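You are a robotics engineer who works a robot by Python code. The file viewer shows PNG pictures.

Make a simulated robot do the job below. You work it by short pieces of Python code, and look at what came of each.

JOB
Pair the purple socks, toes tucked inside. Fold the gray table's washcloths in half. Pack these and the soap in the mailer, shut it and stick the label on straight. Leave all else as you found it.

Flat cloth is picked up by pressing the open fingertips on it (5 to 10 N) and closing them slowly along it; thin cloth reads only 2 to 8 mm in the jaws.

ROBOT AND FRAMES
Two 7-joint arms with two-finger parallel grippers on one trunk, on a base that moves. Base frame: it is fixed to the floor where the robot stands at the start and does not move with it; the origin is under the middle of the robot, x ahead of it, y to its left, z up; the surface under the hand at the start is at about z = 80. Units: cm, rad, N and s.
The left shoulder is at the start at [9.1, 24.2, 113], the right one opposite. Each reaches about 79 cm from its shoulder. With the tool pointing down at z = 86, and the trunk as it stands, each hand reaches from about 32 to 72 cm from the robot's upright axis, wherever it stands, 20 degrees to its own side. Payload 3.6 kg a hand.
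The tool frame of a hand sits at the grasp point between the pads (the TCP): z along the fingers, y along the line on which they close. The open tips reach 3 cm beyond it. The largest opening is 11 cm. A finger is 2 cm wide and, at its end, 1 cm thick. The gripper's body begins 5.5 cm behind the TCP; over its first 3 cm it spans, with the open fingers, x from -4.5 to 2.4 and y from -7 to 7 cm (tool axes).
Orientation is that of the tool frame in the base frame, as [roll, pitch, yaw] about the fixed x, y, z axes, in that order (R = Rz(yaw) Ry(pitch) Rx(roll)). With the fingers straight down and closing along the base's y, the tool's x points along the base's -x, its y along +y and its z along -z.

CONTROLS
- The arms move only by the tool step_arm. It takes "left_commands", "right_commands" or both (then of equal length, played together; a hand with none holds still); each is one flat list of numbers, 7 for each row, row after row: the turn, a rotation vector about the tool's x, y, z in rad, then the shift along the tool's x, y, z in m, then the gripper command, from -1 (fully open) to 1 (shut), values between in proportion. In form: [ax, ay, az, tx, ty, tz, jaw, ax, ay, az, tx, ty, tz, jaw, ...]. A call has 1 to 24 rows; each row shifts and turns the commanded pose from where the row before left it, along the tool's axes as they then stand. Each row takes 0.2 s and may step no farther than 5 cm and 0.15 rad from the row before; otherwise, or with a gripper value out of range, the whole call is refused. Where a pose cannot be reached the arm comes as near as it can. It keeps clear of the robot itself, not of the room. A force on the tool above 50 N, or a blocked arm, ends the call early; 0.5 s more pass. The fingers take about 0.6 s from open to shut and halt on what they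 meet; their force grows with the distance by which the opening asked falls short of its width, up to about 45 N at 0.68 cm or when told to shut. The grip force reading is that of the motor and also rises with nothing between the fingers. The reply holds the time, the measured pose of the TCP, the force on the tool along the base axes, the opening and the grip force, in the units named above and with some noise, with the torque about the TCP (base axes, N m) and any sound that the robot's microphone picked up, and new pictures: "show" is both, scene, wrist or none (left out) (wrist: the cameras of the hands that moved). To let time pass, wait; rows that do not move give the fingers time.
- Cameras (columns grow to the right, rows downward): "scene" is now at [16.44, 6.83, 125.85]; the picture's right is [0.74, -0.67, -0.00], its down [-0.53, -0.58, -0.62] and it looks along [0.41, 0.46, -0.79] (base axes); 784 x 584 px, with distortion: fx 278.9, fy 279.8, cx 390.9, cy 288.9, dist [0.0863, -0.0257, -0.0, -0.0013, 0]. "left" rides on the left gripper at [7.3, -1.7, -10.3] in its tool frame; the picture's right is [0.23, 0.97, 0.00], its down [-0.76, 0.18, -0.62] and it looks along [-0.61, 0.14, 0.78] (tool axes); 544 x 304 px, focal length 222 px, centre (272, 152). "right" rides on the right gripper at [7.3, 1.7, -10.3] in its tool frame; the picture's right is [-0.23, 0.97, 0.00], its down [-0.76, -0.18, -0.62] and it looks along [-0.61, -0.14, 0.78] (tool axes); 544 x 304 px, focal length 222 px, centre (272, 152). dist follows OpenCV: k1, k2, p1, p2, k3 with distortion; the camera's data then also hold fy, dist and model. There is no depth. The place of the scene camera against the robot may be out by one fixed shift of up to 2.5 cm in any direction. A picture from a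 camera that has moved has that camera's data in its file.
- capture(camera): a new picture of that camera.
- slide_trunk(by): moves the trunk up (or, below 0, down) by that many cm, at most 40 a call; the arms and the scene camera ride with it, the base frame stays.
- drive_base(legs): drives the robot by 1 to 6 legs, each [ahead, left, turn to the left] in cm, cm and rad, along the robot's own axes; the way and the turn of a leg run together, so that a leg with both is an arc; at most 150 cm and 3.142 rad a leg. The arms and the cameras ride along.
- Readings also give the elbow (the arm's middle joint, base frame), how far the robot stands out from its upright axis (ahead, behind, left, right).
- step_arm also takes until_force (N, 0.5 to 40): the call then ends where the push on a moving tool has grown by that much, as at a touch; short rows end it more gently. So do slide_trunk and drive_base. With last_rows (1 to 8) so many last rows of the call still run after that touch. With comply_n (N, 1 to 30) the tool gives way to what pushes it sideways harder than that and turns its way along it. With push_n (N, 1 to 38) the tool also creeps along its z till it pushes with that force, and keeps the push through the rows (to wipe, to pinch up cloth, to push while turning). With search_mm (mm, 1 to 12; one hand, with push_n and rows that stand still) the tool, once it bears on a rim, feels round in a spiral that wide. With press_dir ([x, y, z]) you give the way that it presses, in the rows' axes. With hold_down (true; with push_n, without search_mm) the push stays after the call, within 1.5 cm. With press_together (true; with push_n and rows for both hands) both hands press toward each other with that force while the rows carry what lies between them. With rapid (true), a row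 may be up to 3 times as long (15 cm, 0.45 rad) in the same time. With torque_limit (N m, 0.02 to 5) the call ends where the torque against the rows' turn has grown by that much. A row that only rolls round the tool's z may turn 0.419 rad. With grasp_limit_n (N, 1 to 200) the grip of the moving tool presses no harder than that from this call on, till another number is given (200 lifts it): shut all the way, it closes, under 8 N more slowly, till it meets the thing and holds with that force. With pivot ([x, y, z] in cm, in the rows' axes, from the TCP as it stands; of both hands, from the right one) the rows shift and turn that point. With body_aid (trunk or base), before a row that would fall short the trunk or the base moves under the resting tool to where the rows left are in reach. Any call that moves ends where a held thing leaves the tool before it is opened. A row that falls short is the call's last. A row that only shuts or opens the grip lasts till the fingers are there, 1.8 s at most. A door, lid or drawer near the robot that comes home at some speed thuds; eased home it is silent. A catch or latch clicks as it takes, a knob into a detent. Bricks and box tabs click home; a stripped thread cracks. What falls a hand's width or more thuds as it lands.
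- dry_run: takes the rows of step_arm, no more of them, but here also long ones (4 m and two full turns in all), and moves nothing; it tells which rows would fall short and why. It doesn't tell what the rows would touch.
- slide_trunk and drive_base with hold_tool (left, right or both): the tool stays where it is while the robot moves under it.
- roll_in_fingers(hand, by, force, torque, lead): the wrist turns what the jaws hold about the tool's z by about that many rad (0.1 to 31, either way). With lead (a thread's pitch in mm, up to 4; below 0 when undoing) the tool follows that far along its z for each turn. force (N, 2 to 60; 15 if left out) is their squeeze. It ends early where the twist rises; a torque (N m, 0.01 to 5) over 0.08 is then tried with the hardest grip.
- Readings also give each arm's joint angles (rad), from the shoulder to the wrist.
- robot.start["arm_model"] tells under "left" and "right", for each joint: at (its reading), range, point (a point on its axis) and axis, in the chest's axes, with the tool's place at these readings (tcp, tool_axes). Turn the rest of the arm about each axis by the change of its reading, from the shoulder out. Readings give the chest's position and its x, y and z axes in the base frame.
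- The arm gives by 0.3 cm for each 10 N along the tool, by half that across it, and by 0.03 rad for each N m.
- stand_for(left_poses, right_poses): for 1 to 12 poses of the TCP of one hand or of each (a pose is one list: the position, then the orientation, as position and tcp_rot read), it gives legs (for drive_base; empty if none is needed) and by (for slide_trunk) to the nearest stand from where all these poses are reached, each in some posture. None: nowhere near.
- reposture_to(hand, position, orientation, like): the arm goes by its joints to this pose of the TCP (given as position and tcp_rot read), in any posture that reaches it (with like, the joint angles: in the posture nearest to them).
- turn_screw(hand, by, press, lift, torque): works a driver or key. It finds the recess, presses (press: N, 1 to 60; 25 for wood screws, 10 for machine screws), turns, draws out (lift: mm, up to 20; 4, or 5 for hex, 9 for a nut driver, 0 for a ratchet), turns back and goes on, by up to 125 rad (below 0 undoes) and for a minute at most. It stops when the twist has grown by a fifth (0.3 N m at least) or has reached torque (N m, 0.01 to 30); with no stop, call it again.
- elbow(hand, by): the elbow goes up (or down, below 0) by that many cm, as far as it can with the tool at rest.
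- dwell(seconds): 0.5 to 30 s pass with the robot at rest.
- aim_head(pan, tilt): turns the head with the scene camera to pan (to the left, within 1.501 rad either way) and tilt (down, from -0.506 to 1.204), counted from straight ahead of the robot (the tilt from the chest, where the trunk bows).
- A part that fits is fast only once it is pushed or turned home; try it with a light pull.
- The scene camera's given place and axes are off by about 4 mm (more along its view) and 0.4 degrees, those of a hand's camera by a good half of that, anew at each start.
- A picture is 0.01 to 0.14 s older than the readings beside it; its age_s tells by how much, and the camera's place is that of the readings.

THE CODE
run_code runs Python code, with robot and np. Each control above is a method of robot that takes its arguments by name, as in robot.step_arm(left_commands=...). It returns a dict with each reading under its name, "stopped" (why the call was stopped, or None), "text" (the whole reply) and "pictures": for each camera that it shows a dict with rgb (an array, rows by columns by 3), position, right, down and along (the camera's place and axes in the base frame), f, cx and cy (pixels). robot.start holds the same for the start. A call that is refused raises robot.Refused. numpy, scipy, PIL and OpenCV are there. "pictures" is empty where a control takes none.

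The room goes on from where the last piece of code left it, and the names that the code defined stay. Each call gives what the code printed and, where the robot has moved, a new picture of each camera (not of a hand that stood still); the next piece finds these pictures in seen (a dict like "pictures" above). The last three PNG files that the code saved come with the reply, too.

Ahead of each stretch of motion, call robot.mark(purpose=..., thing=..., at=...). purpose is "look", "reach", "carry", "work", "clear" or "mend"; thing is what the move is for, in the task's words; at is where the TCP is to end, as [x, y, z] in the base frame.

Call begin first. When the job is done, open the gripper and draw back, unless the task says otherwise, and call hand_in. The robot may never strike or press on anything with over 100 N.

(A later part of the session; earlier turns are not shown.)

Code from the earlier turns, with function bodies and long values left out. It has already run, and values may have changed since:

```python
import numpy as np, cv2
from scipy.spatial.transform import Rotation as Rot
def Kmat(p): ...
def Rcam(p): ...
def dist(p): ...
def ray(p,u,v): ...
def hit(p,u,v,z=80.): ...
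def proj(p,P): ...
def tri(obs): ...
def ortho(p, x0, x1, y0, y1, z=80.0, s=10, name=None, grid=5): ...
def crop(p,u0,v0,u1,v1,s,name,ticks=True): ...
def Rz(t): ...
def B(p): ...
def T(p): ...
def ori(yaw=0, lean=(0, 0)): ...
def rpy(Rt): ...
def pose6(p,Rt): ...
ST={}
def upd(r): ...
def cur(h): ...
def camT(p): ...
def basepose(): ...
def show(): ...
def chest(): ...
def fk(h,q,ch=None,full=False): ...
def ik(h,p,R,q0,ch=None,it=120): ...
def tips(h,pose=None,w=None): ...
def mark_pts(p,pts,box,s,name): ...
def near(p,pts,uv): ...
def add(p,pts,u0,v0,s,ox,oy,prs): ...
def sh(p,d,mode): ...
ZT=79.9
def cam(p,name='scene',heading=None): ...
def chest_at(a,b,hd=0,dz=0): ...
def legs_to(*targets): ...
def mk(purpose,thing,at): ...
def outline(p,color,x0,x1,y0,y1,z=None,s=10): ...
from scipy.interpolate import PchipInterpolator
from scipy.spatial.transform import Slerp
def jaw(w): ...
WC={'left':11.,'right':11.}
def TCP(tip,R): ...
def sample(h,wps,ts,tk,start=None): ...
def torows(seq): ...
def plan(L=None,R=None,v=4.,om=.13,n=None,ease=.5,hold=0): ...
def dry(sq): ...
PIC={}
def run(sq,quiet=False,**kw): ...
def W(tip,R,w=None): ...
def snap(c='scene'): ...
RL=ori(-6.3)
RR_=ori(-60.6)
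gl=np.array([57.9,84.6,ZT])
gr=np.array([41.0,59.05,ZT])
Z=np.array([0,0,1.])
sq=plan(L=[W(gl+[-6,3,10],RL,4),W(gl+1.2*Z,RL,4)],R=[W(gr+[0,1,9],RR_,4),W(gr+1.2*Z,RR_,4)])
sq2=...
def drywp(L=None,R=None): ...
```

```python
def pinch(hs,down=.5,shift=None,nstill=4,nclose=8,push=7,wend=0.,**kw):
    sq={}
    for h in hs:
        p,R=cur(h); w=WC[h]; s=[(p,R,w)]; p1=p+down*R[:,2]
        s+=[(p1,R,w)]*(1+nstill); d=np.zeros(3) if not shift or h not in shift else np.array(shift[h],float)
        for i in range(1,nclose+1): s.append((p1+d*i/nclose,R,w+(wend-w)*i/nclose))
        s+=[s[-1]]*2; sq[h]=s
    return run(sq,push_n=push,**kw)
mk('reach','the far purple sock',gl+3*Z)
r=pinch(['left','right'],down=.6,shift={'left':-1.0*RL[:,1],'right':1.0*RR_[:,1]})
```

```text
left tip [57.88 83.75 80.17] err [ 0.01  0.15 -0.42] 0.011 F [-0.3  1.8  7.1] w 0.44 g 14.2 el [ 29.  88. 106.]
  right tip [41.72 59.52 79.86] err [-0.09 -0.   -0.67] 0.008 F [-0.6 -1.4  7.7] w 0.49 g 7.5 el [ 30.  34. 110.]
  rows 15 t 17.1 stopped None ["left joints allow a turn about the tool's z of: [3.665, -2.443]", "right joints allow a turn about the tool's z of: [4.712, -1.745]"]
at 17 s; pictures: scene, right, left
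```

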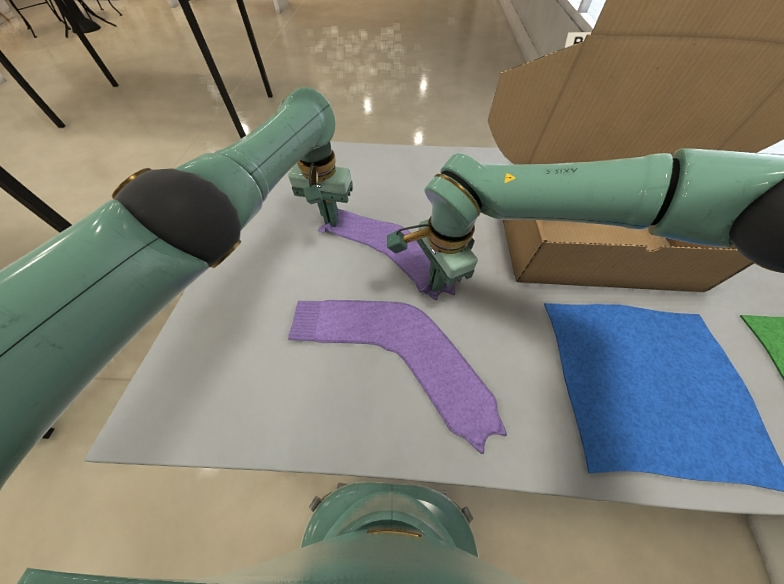

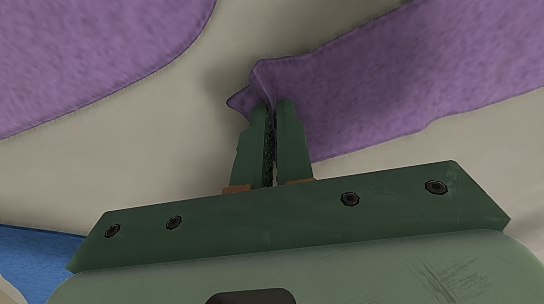

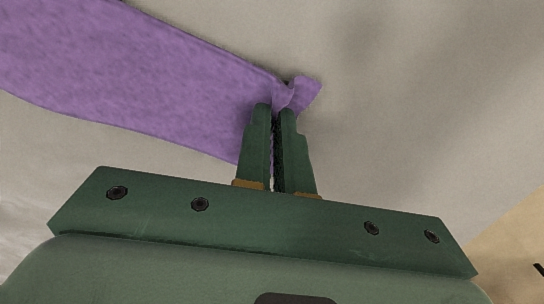

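```python
tl_=np.array([31.9,81.1,ZT]); tr_=np.array([19.9,55.9,ZT]); nrm=np.array([.9,-.43,0])
RL2=ori(0); RR2=ori(-54)
pl=cur('left')[0]-3*Z; pr=cur('right')[0]-3*Z
mk('carry','the far purple sock',tl_+6*nrm+13*Z)
sq=plan(L=[W(pl+[-1.5,-.3,4.5],RL),W(pl+[-7,-2.3,10],RL),W(tl_+6*nrm+10.5*Z,RL2)],R=[W(pr+[-.7,.4,4.8],RR_),W(pr+[-5.5,-.9,10.3],RR_),W(tr_+6*nrm+10.5*Z,RR2)],v=2.2)
r=run(sq)
```

```text
left tip [37.32 78.33 90.21] err [ 0.05 -0.18 -0.19] 0.009 F [-0.1  0.  -0.3] w 0.44 g 13.9 el [ 25. 103. 104.]
  right tip [25.45 53.24 90.19] err [ 0.17 -0.08 -0.21] 0.006 F [ 0.3  0.2 -0.5] w 0.49 g 7.1 el [ 26.  25. 117.]
  rows 13 t 20.4 stopped None ["left joints allow a turn about the tool's z of: [5.411, -1.745]", "right joints allow a turn about the tool's z of: [4.538, -2.094]"]
at 20 s; pictures: scene, right, left
```

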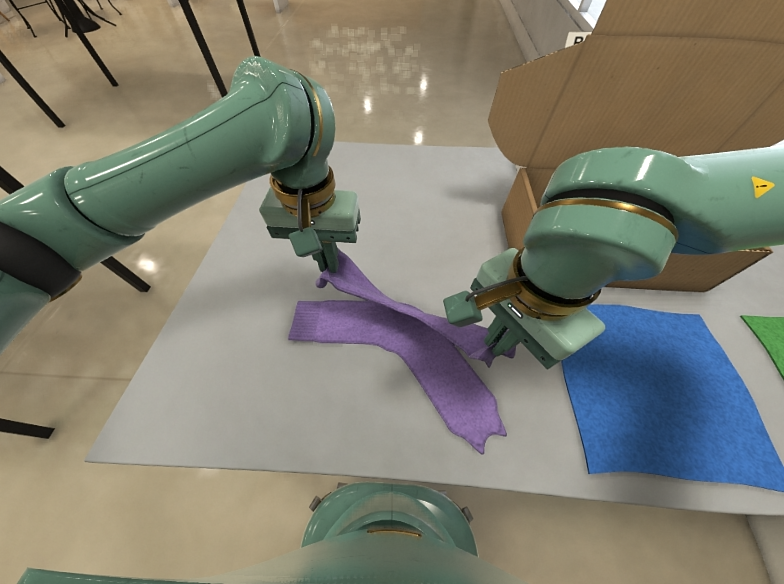

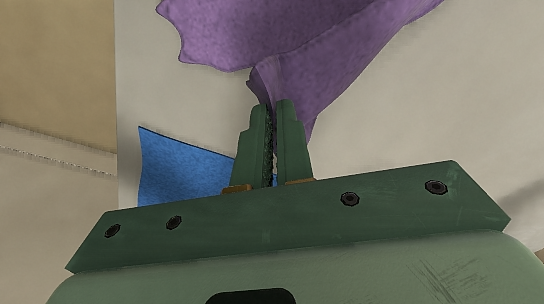

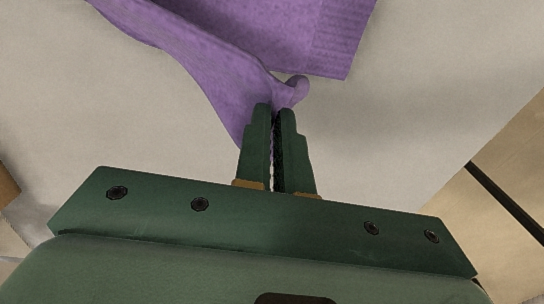

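```python
P=cam(seen['scene']); crop(P,280,235,530,465,5,'a.png')
crop(cam(seen['left']),60,0,400,200,3,'b.png'); crop(cam(seen['right']),140,0,480,200,3,'c.png')
for uv in[(410,307),(410,315),(400,303),(425,325)]:
    print(uv,[hit(P,*uv,z).round(1).tolist() for z in(80,83,86,89)])
```

```text
(410, 307) [[36.4, 64.8, 80.0], [34.6, 64.9, 83.0], [32.9, 65.0, 86.0], [31.1, 65.1, 89.0]]
(410, 315) [[34.7, 64.7, 80.0], [33.0, 64.8, 83.0], [31.4, 65.0, 86.0], [29.7, 65.1, 89.0]]
(400, 303) [[37.1, 66.7, 80.0], [35.3, 66.7, 83.0], [33.5, 66.7, 86.0], [31.7, 66.7, 89.0]]
(425, 325) [[32.8, 62.0, 80.0], [31.3, 62.3, 83.0], [29.8, 62.6, 86.0], [28.2, 62.9, 89.0]]
at 20 s; pictures: a.png, b.png, c.png
```

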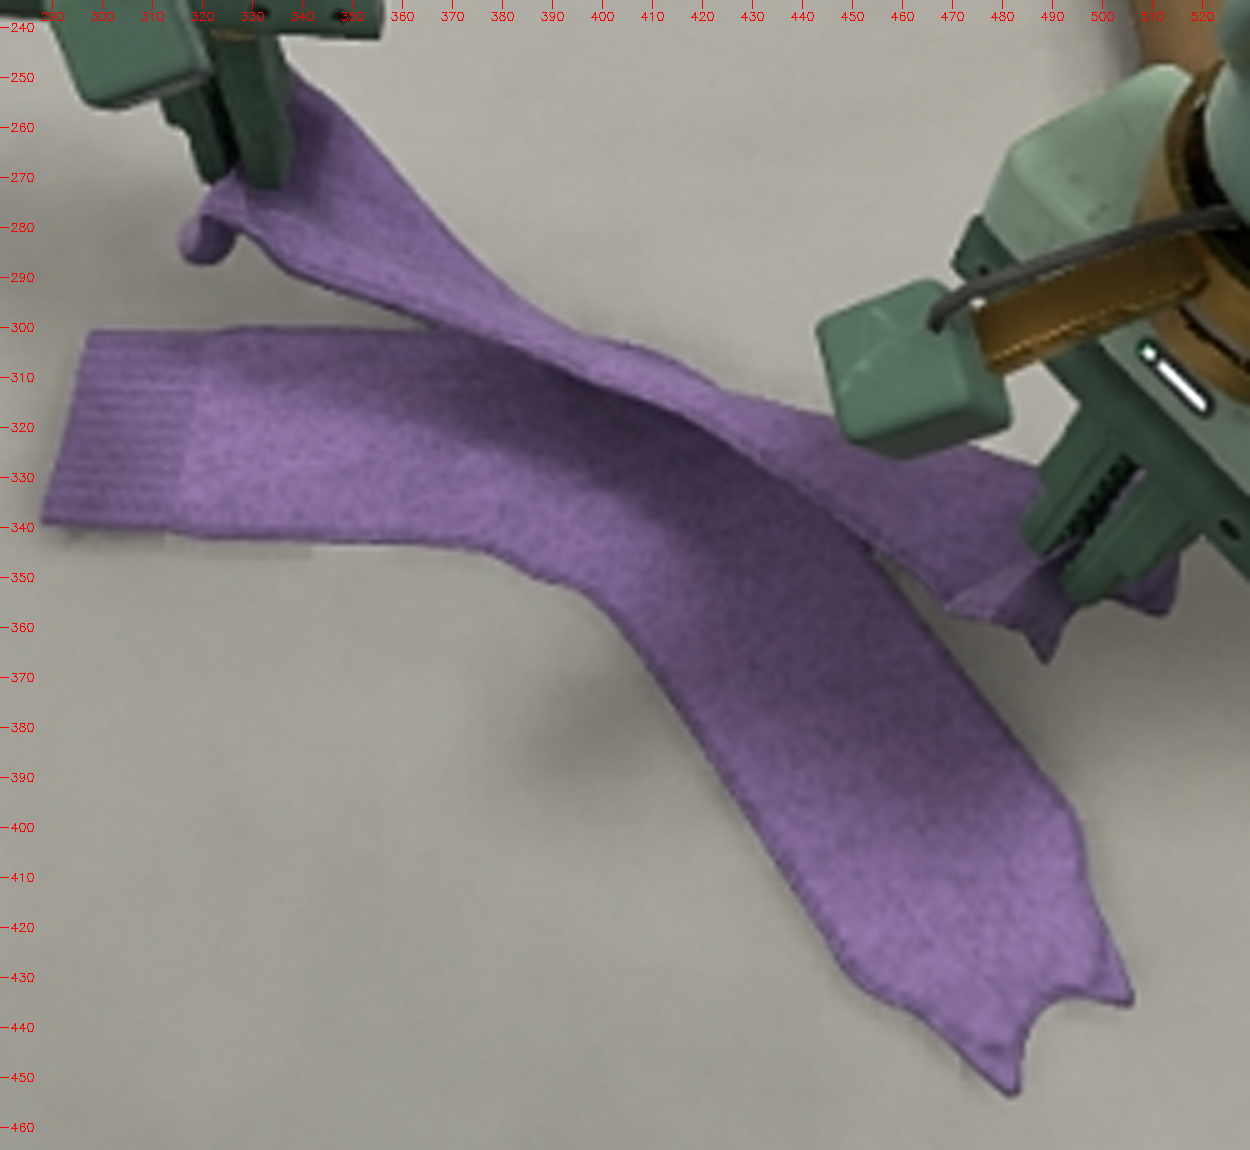

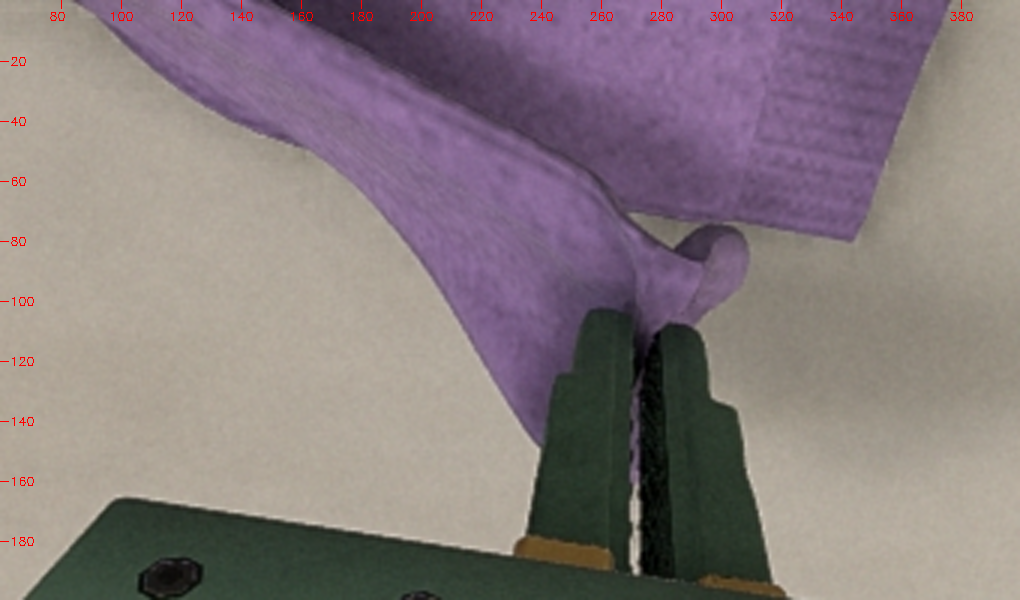

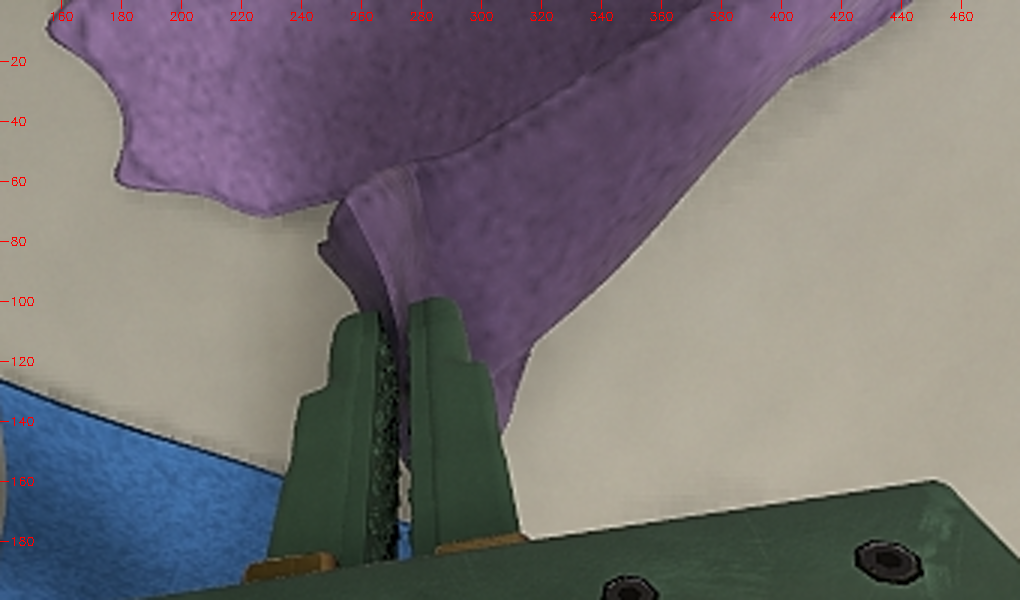

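```python
mk('carry','the far purple sock',tl_+4*Z)
sq=plan(L=[W(tl_+2.6*nrm+7.6*Z,RL2),W(tl_+.5*nrm+4*Z,RL2),W(tl_+1.3*Z,RL2)],R=[W(tr_+2.6*nrm+7.6*Z,RR2),W(tr_+.5*nrm+4*Z,RR2),W(tr_+1.2*Z,RR2)],v=1.5)
r=run(sq)
P=snap(); ortho(P,5,50,40,95,z=ZT+.6,s=20,name='o0.png');
```

```text
left tip [31.91 81.1  81.19] err [ 0.    0.   -0.01] 0.002 F [0.1 0.1 0.3] w 0.44 g 13.4 el [ 20. 107.  97.]
  right tip [19.88 55.83 81.06] err [-0.03 -0.06 -0.04] 0.004 F [ 0.1 -0.   0.3] w 0.49 g 7.5 el [ 28.  29. 110.]
  rows 8 t 22.4 stopped None ["left joints allow a turn about the tool's z of: [5.236, -1.047]", "right joints allow a turn about the tool's z of: [4.189, -2.967]"]
at 22 s; pictures: scene, right, left, o0.png
```

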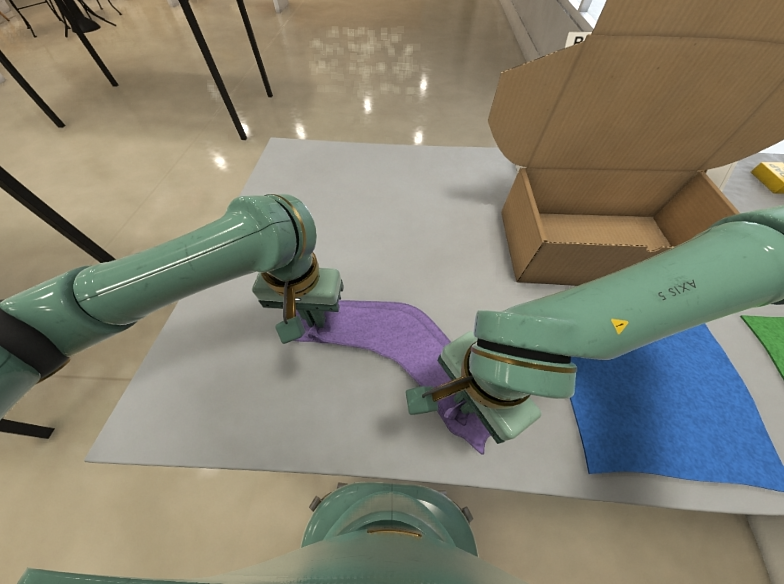

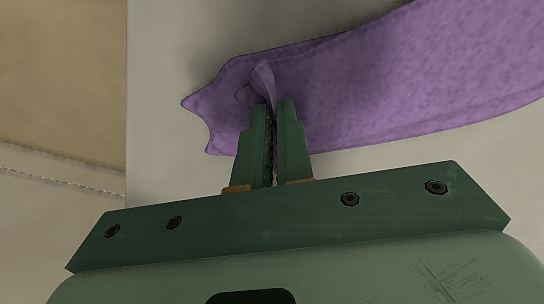

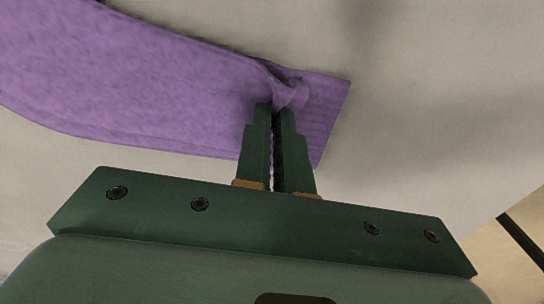

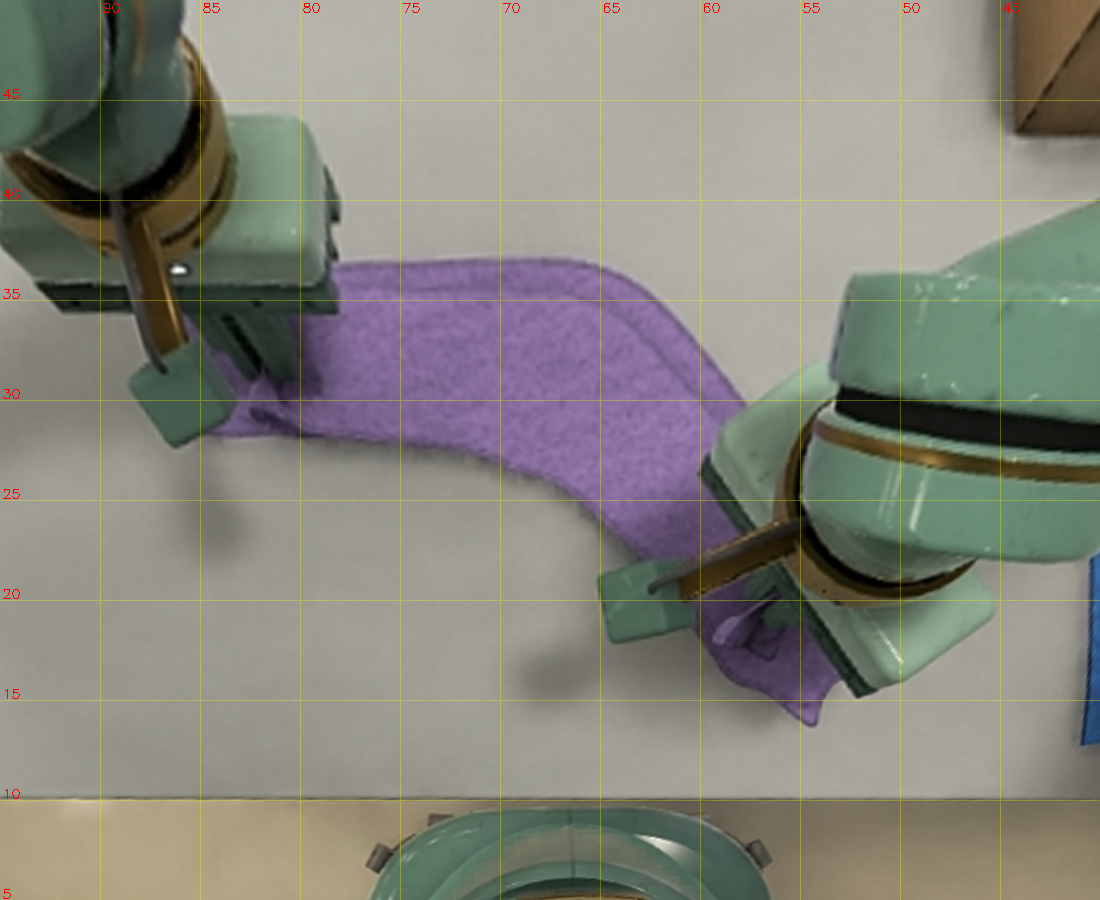

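```python
ul=RL2[:,1]; ur=-RR2[:,1]
mk('clear','the purple socks',tl_+2.5*ul+7*Z)
sq=plan(L=[W(tl_+.3*ul+1.2*Z,RL2,1.5),W(tl_+1.6*ul+1.2*Z,RL2,4.5),W(tl_+2.5*ul+4*Z,RL2,5.5)],R=[W(tr_+.3*ur+1.1*Z,RR2,1.5),W(tr_+1.6*ur+1.1*Z,RR2,4.5),W(tr_+2.5*ur+4*Z,RR2,5.5)],v=.7,ease=0)
r=run(sq)
PL=snap('left'); PR=snap('right')
a=ortho(PL,22,42,70,92,z=ZT+.6,s=30,name='a.png',grid=2); b=ortho(PR,8,30,44,66,z=ZT+.6,s=30,name='b.png',grid=2)
```

```text
left tip [31.89 83.61 83.85] err [-0.01  0.02 -0.05] 0.004 F [-0.2  0.3  0. ] w 5.62 g 0.0 el [ 19. 109. 100.]
  right tip [18.13 54.61 82.97] err [ 0.25  0.19 -0.93] 0.006 F [0.2 0.  0.3] w 5.36 g 0.2 el [ 28.  28. 111.]
  rows 8 t 24.6 stopped None ['right hand out of reach, approached as far as the arm can: row 8 (row 8: joint 4 at its end (1 is at the shoulder); short by 1.0 cm and 0.0 rad)', "left joints allow a turn about the tool's z of: [5.411, -1.047]", "right joints allow a turn about the tool's z of: [4.189, -0.175]"]
at 25 s; pictures: scene, right, left, a.png, b.png
```

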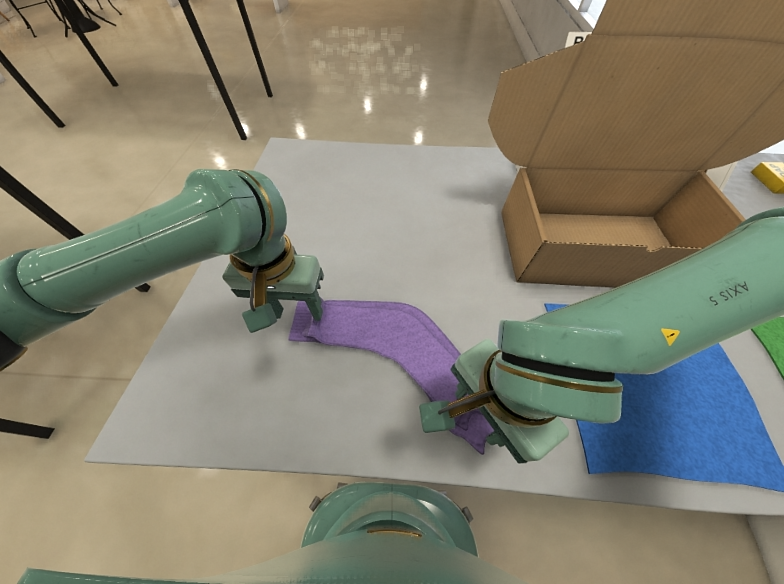

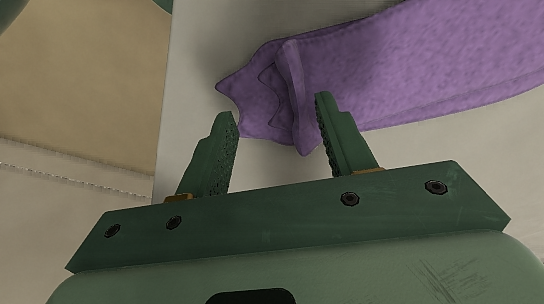

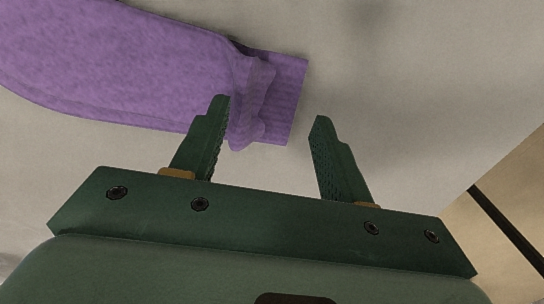

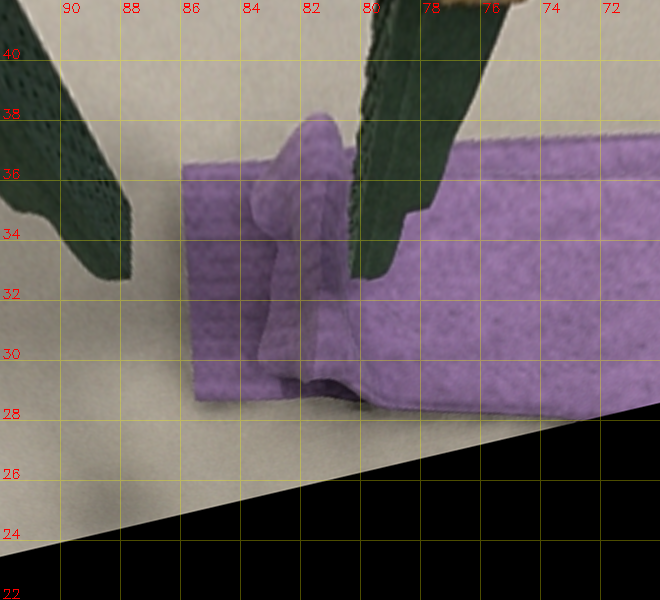

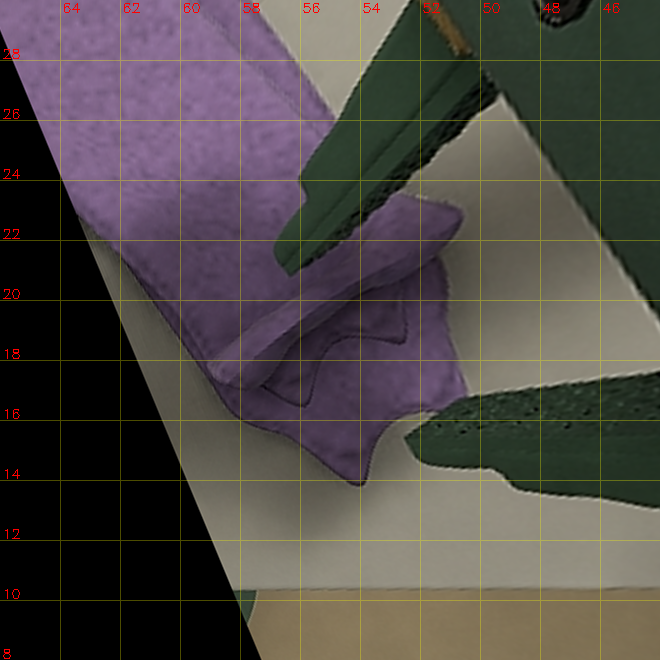

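```python
g=np.array([18.9,55.0,ZT])
mk('reach','the toes of both socks',g+4.3*Z)
r=upd(robot.drive_base(legs=[[-9,0,0]],hold_tool='both')); show()
sq=plan(L=[W([32,90,87],RL2,5.5),W([31,98,88],RL2,5.5)],R=[W(g+[-.2,-.1,2.4],RR2,5.4),W(g+1.4*Z,RR2,5.4)],v=3.5)
r=run(sq)
```

```text
left p [31.86 83.59 86.88] z [ 0. -0. -1.] y [-0.  1. -0.] F [-0.2  0.1  0.1] w 5.62 g 0.1 q [ 1.18  0.58 -0.99  1.75  2.   -2.35  1.82] el [ 13. 105.  99.]
right p [18.08 54.65 85.98] z [ 0.  0. -1.] y [0.81 0.58 0.  ] F [ 0.1 -0.3 -0.1] w 5.36 g 0.2 q [ 1.79  0.58 -1.88  2.23 -2.22  1.58 -0.98] el [ 18.  27. 113.]
base [-1.8929e+01  6.5042e+01  1.3000e-02] chest [-11.8  65.3 113.3] clock 27.3 stopped None
  left tip [31.02 98.04 88.  ] err [ 0.02  0.05 -0.  ] 0.004 F [-0.4  0.   0.2] w 5.62 g 0.1 el [  7. 113. 103.]
  right tip [18.86 54.96 81.42] err [-0.04 -0.04  0.12] 0.004 F [ 0.1 -0.   0. ] w 5.36 g 0.0 el [ 18.  27. 112.]
  rows 5 t 29.4 stopped None ["left joints allow a turn about the tool's z of: [4.887, -1.571]", "right joints allow a turn about the tool's z of: [4.538, -2.269]"]
at 29 s; pictures: scene, right, left
```

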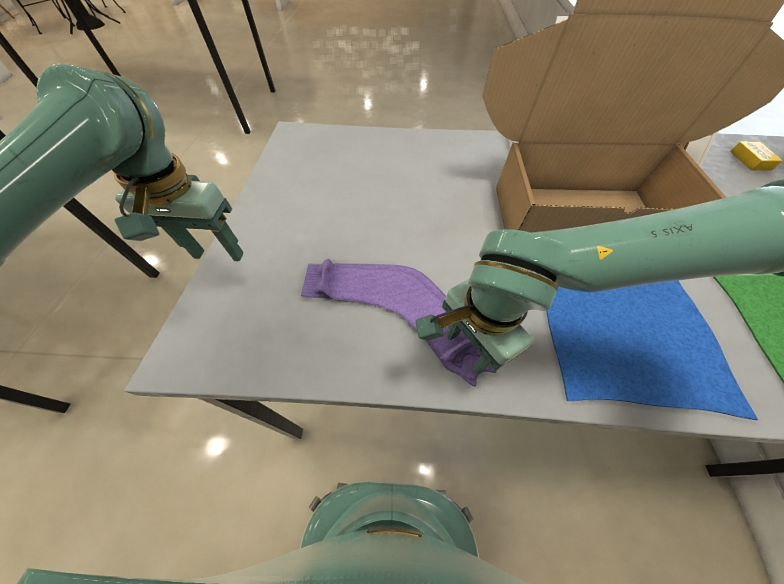

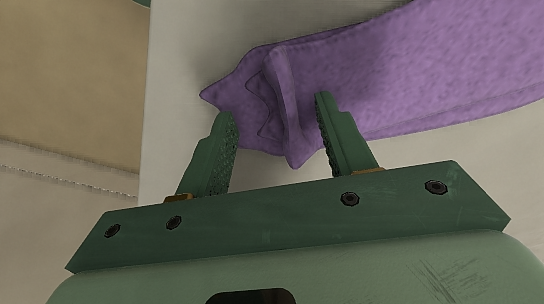

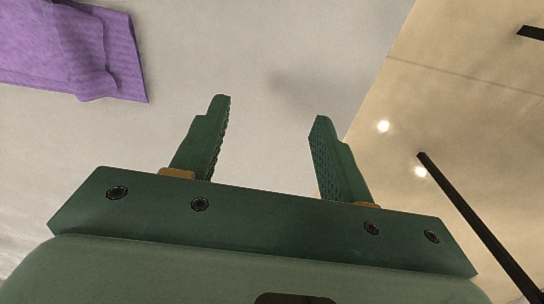

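```python
def lean_to(R,u,deg):
    # fingers lean toward horizontal direction u
    u=np.array(u,float); u/=np.linalg.norm(u)
    return Rot.from_rotvec(np.cross([0,0,-1.],u)*np.radians(deg)).as_matrix()@R
def pinch(hs,down=.5,shift=None,nstill=4,nclose=8,push=7,wend=0.,Rn=None,**kw):
    sq={}
    for h in hs:
        p,R=cur(h); w=WC[h]; s=[(p,R,w)]; tip=p+3*R[:,2]
        if Rn and h in Rn: R=Rn[h]
        p1=TCP(tip-down*Z,R)
        s+=[(p1,R,w)]*(1+nstill); d=np.zeros(3) if not shift or h not in shift else np.array(shift[h],float)
        for i in range(1,nclose+1): s.append((p1+d*i/nclose,R,w+(wend-w)*i/nclose))
        s+=[s[-1]]*2; sq[h]=s
    return run(sq,push_n=push,**kw)
uf=RR2[:,1]
mk('reach','the toes of both socks',g+uf*1.3+3*Z)
r=pinch(['right'],down=.9,shift={'right':1.3*uf},nclose=10,Rn={'right':lean_to(RR2,uf,2)})
crop(snap('right'),160,0,420,200,4,'a.png')
```

```text
right tip [19.84 55.73 80.07] err [-0.07 -0.01 -0.45] 0.005 F [-1.1 -1.2  6.8] w 0.57 g 8.2 el [ 19.  28. 111.]
  rows 17 t 33.0 stopped None ["right joints allow a turn about the tool's z of: [4.363, -2.269]"]
at 33 s; pictures: scene, right, a.png
```

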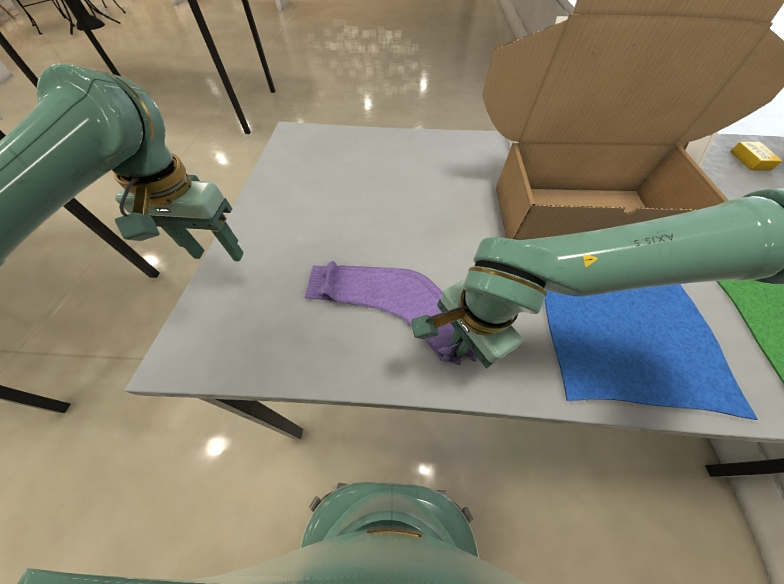

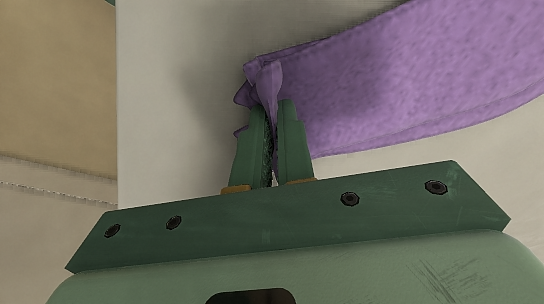

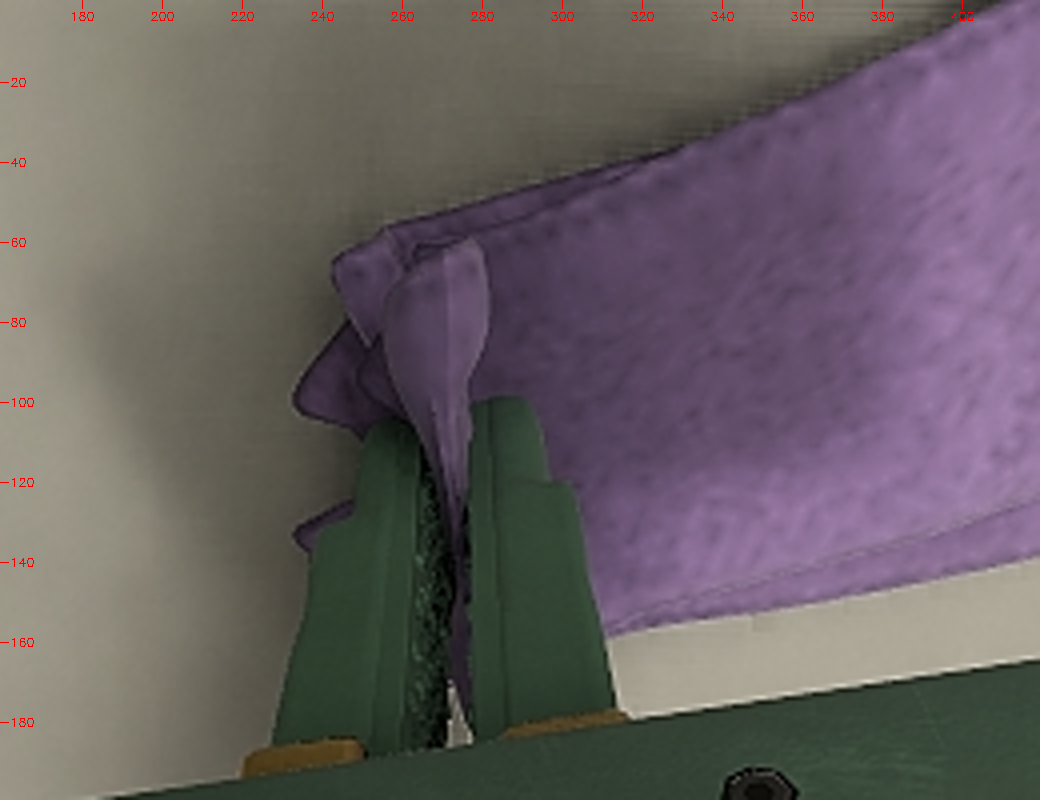

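```python
P=snap()
for o in outline(P,'purple',5,50,40,100): print(round(o['area']),o['poly'].round(1).tolist())
p0=cur('right')[0]+3*cur('right')[1][:,2]; p0[2]=ZT
F1=np.array([27.7,61.3,ZT])
mk('work','fold the toes in',F1-1.0*uf+11.5*Z)
Rm=ori(-44)
sq=plan(R=[W(p0+.5*uf+3*Z,RR2),W(p0+3*uf+6.5*Z,lean_to(ori(-51),-uf,4)),W(F1-1.0*uf+8.6*Z,lean_to(Rm,-uf,12))],v=1.6)
r=run(sq)
crop(snap(),290,220,560,400,4,'a.png')
```

```text
238 [[35.6, 85.0], [28.0, 84.6], [26.8, 71.0], [25.4, 66.8], [23.8, 64.8], [25.2, 63.8], [26.0, 62.0], [25.6, 60.4], [26.6, 59.0], [28.2, 59.6], [31.2, 58.8], [33.8, 61.0], [35.6, 63.6], [36.2, 66.4], [36.0, 80.0], [37.2, 81.2], [35.8, 82.2]]
21 [[23.6, 59.2], [22.0, 59.6], [20.8, 61.6], [17.5, 59.4], [17.0, 56.4], [18.2, 56.2], [19.0, 57.0], [20.2, 56.4], [20.2, 57.8], [23.0, 56.8], [24.2, 57.2]]
  right tip [26.92 60.79 88.21] err [ 0.03  0.08 -0.29] 0.003 F [-0.  -0.1 -0.4] w 0.57 g 7.4 el [ 21.  37. 117.]
  rows 9 t 35.4 stopped None ["right joints allow a turn about the tool's z of: [5.061, -1.396]"]
at 35 s; pictures: scene, right, a.png
```

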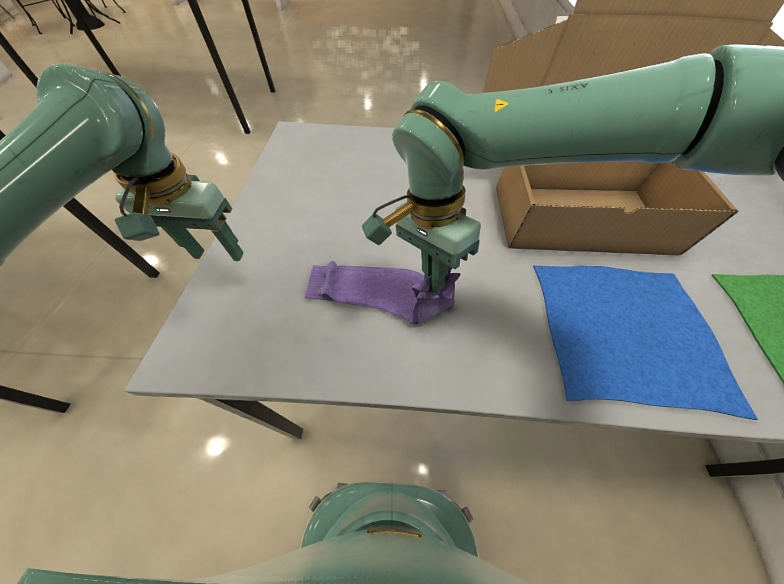

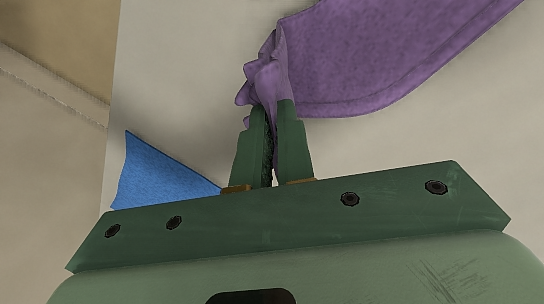

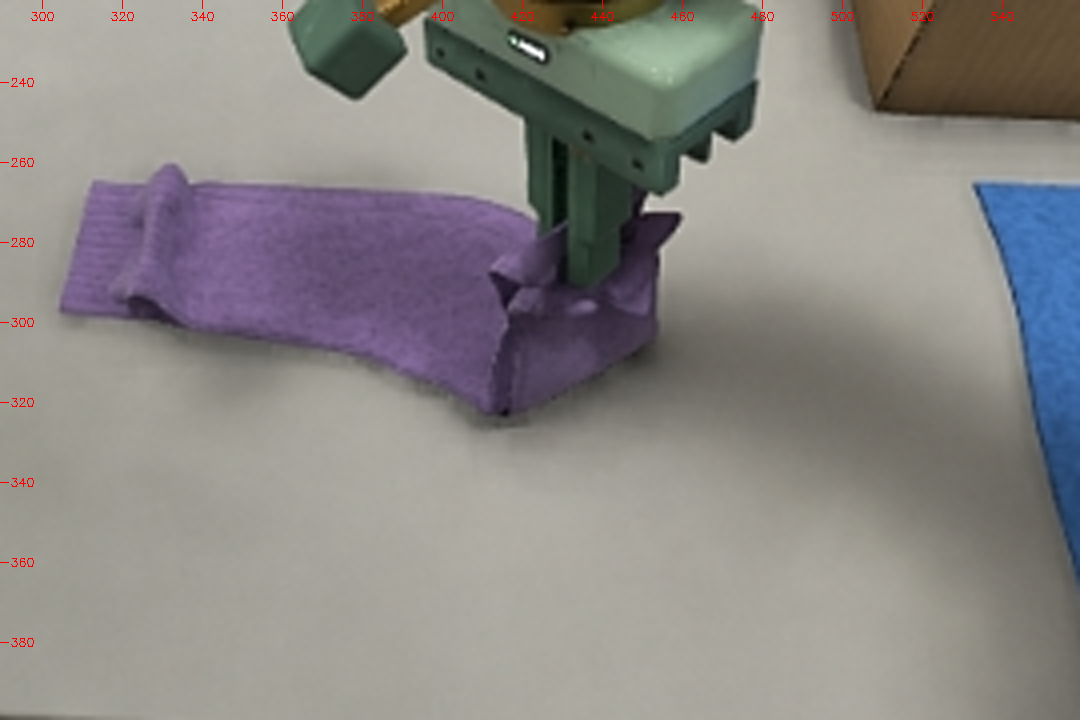

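```python
e=np.array([31.4,67.7,ZT]); Re=ori(-31); ue=Re[:,1]
mk('work','fold the toes in',e+4.5*Z)
Re2=lean_to(Re,-ue,32)
sq=plan(R=[W([29.2,63.9,ZT+7.2],lean_to(ori(-38),-ori(-38)[:,1],22)),W([30.9,66.8,ZT+4.2],lean_to(ori(-33),-ue,29)),W(e+2.0*Z,Re2)],v=1.4)
dry(sq); r=run(sq)
crop(snap(),290,220,560,400,4,'a.png')
```

```text
dry: 9 rows; right hand would fall short: row 8, 9 (row 8: joint 2 at its end (1 is at the shoulder); short by 0.6 cm and 0.017 rad; the last pose is in reach with the trunk moved by -15.0 cm; with body_aid the robot looks for a place from which the rows are in reach)
  right tip [31.2 67.2 83.2] err [-0.24 -0.58  1.35] 0.04 F [ 0.4 -0.2  0. ] w 0.55 g 7.8 el [ 18.  56. 110.]
  rows 9 t 37.6 stopped None ['right hand out of reach, approached as far as the arm can: row 8 (row 8: joint 2 at its end (1 is at the shoulder); short by 0.6 cm and 0.017 rad)', "right joints allow a turn about the tool's z of: [5.585, -0.524]"]
at 38 s; pictures: scene, right, a.png
```

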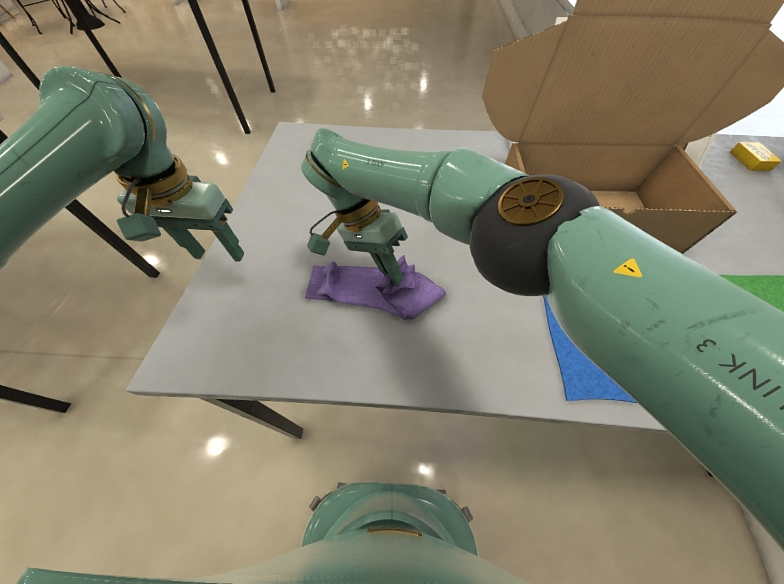

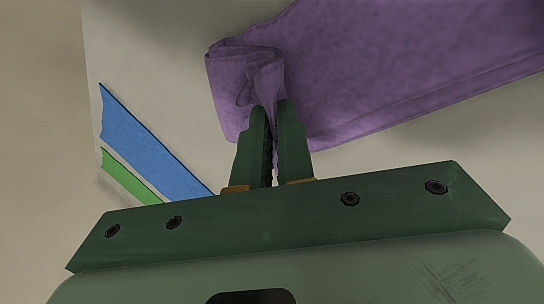

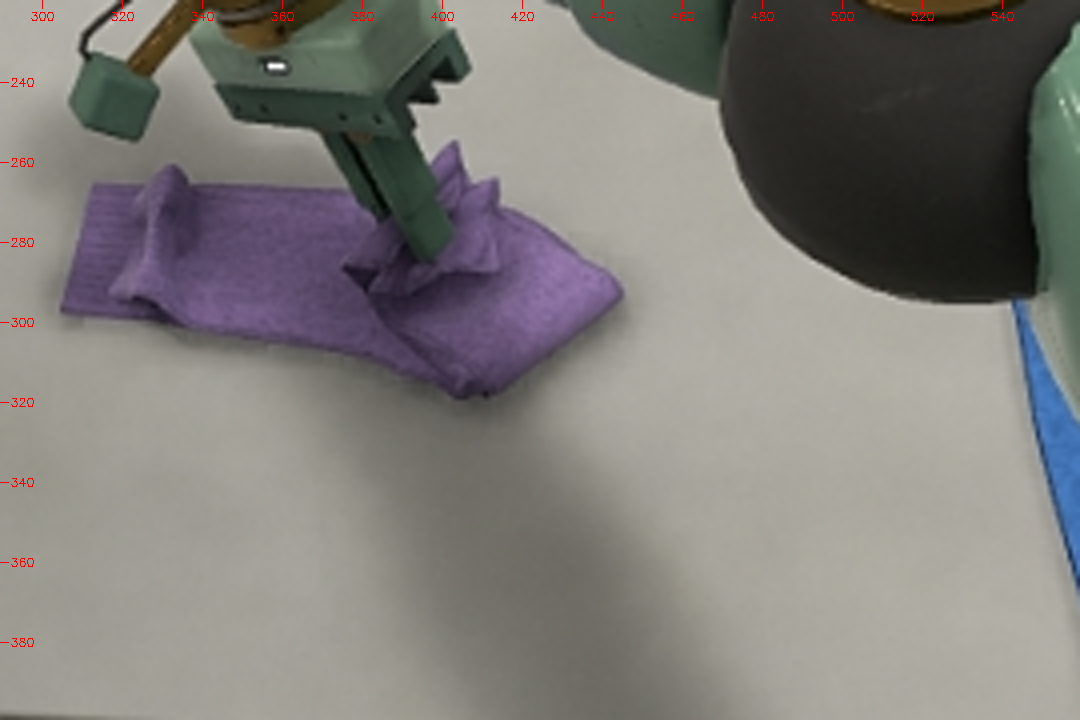

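```python
def go(sq,**kw):
    N=len(next(iter(sq.values())))-1
    idx=np.unique(np.linspace(0,N,min(N,24)+1).round().astype(int))
    r=robot.dry_run(**{h+'_commands':torows([s[i] for i in idx]) for h,s in sq.items()})
    if 'every row is in reach' not in r['text']:
        raise Exception('NOT RUN (%d rows): '%N+r['text'])
    return run(sq,**kw)
Re3=lean_to(Re,-ue,21)
e=np.array([31.3,67.5,ZT])
mk('work','fold the toes in',e+4.5*Z)
sq=plan(R=[W(e+1.7*Z,Re3)],v=1)
r=go(sq)
mk('clear','the toes',[33,50,93])
sq=plan(R=[W(e+1.8*Z,Re3,1.3),W(e+2.0*Z,Re3,2.4),W(e+2.1*Z,Re3,2.6),W(e+6*Z+1.2*ue,lean_to(Re,-ue,17),2.6)],v=1.5,n=7,ease=0)
r=go(sq)
gc=np.array([31.6,82.2,ZT])
sq=plan(R=[W([32,62,ZT+10],ori(-28),4),W([33,50,ZT+11],ori(-20),5)],L=[W([31.3,93,ZT+7],RL2,5.6),W(gc+4*Z,RL2,5.6)],v=3.5)
r=go(sq)
P=snap(); ortho(P,18,45,52,92,z=ZT+.6,s=28,name='a.png',grid=2); ortho(snap('left'),18,45,52,92,z=ZT+.6,s=28,name='b.png',grid=2);
```

```text
right tip [31.28 67.49 81.54] err [-0.   -0.01 -0.06] 0.006 F [0.5 0.6 0.3] w 0.55 g 7.6 el [ 20.  51. 110.]
  rows 2 t 38.9 stopped None ["right joints allow a turn about the tool's z of: [5.411, -0.873]"]
  right tip [31.92 68.55 85.96] err [0.   0.04 0.05] 0.005 F [ 0.4 -0.2 -0.2] w 2.55 g 0.0 el [ 21.  50. 113.]
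  rows 7 t 40.8 stopped None ["right joints allow a turn about the tool's z of: [5.411, -0.873]"]
  left tip [31.53 82.19 83.84] err [-0.07 -0.01 -0.06] 0.002 F [-0.2  0.3 -0.2] w 5.62 g 0.0 el [ 14. 104.  99.]
  right tip [32.95 49.99 90.85] err [-0.06 -0.02 -0.05] 0.008 F [-0.1 -0.2 -0.1] w 5.04 g 0.1 el [ 18.  25. 115.]
  rows 6 t 42.8 stopped None ["left joints allow a turn about the tool's z of: [5.061, -1.222]", "right joints allow a turn about the tool's z of: [5.585, -0.873]"]
at 43 s; pictures: scene, right, left, a.png, b.png
```

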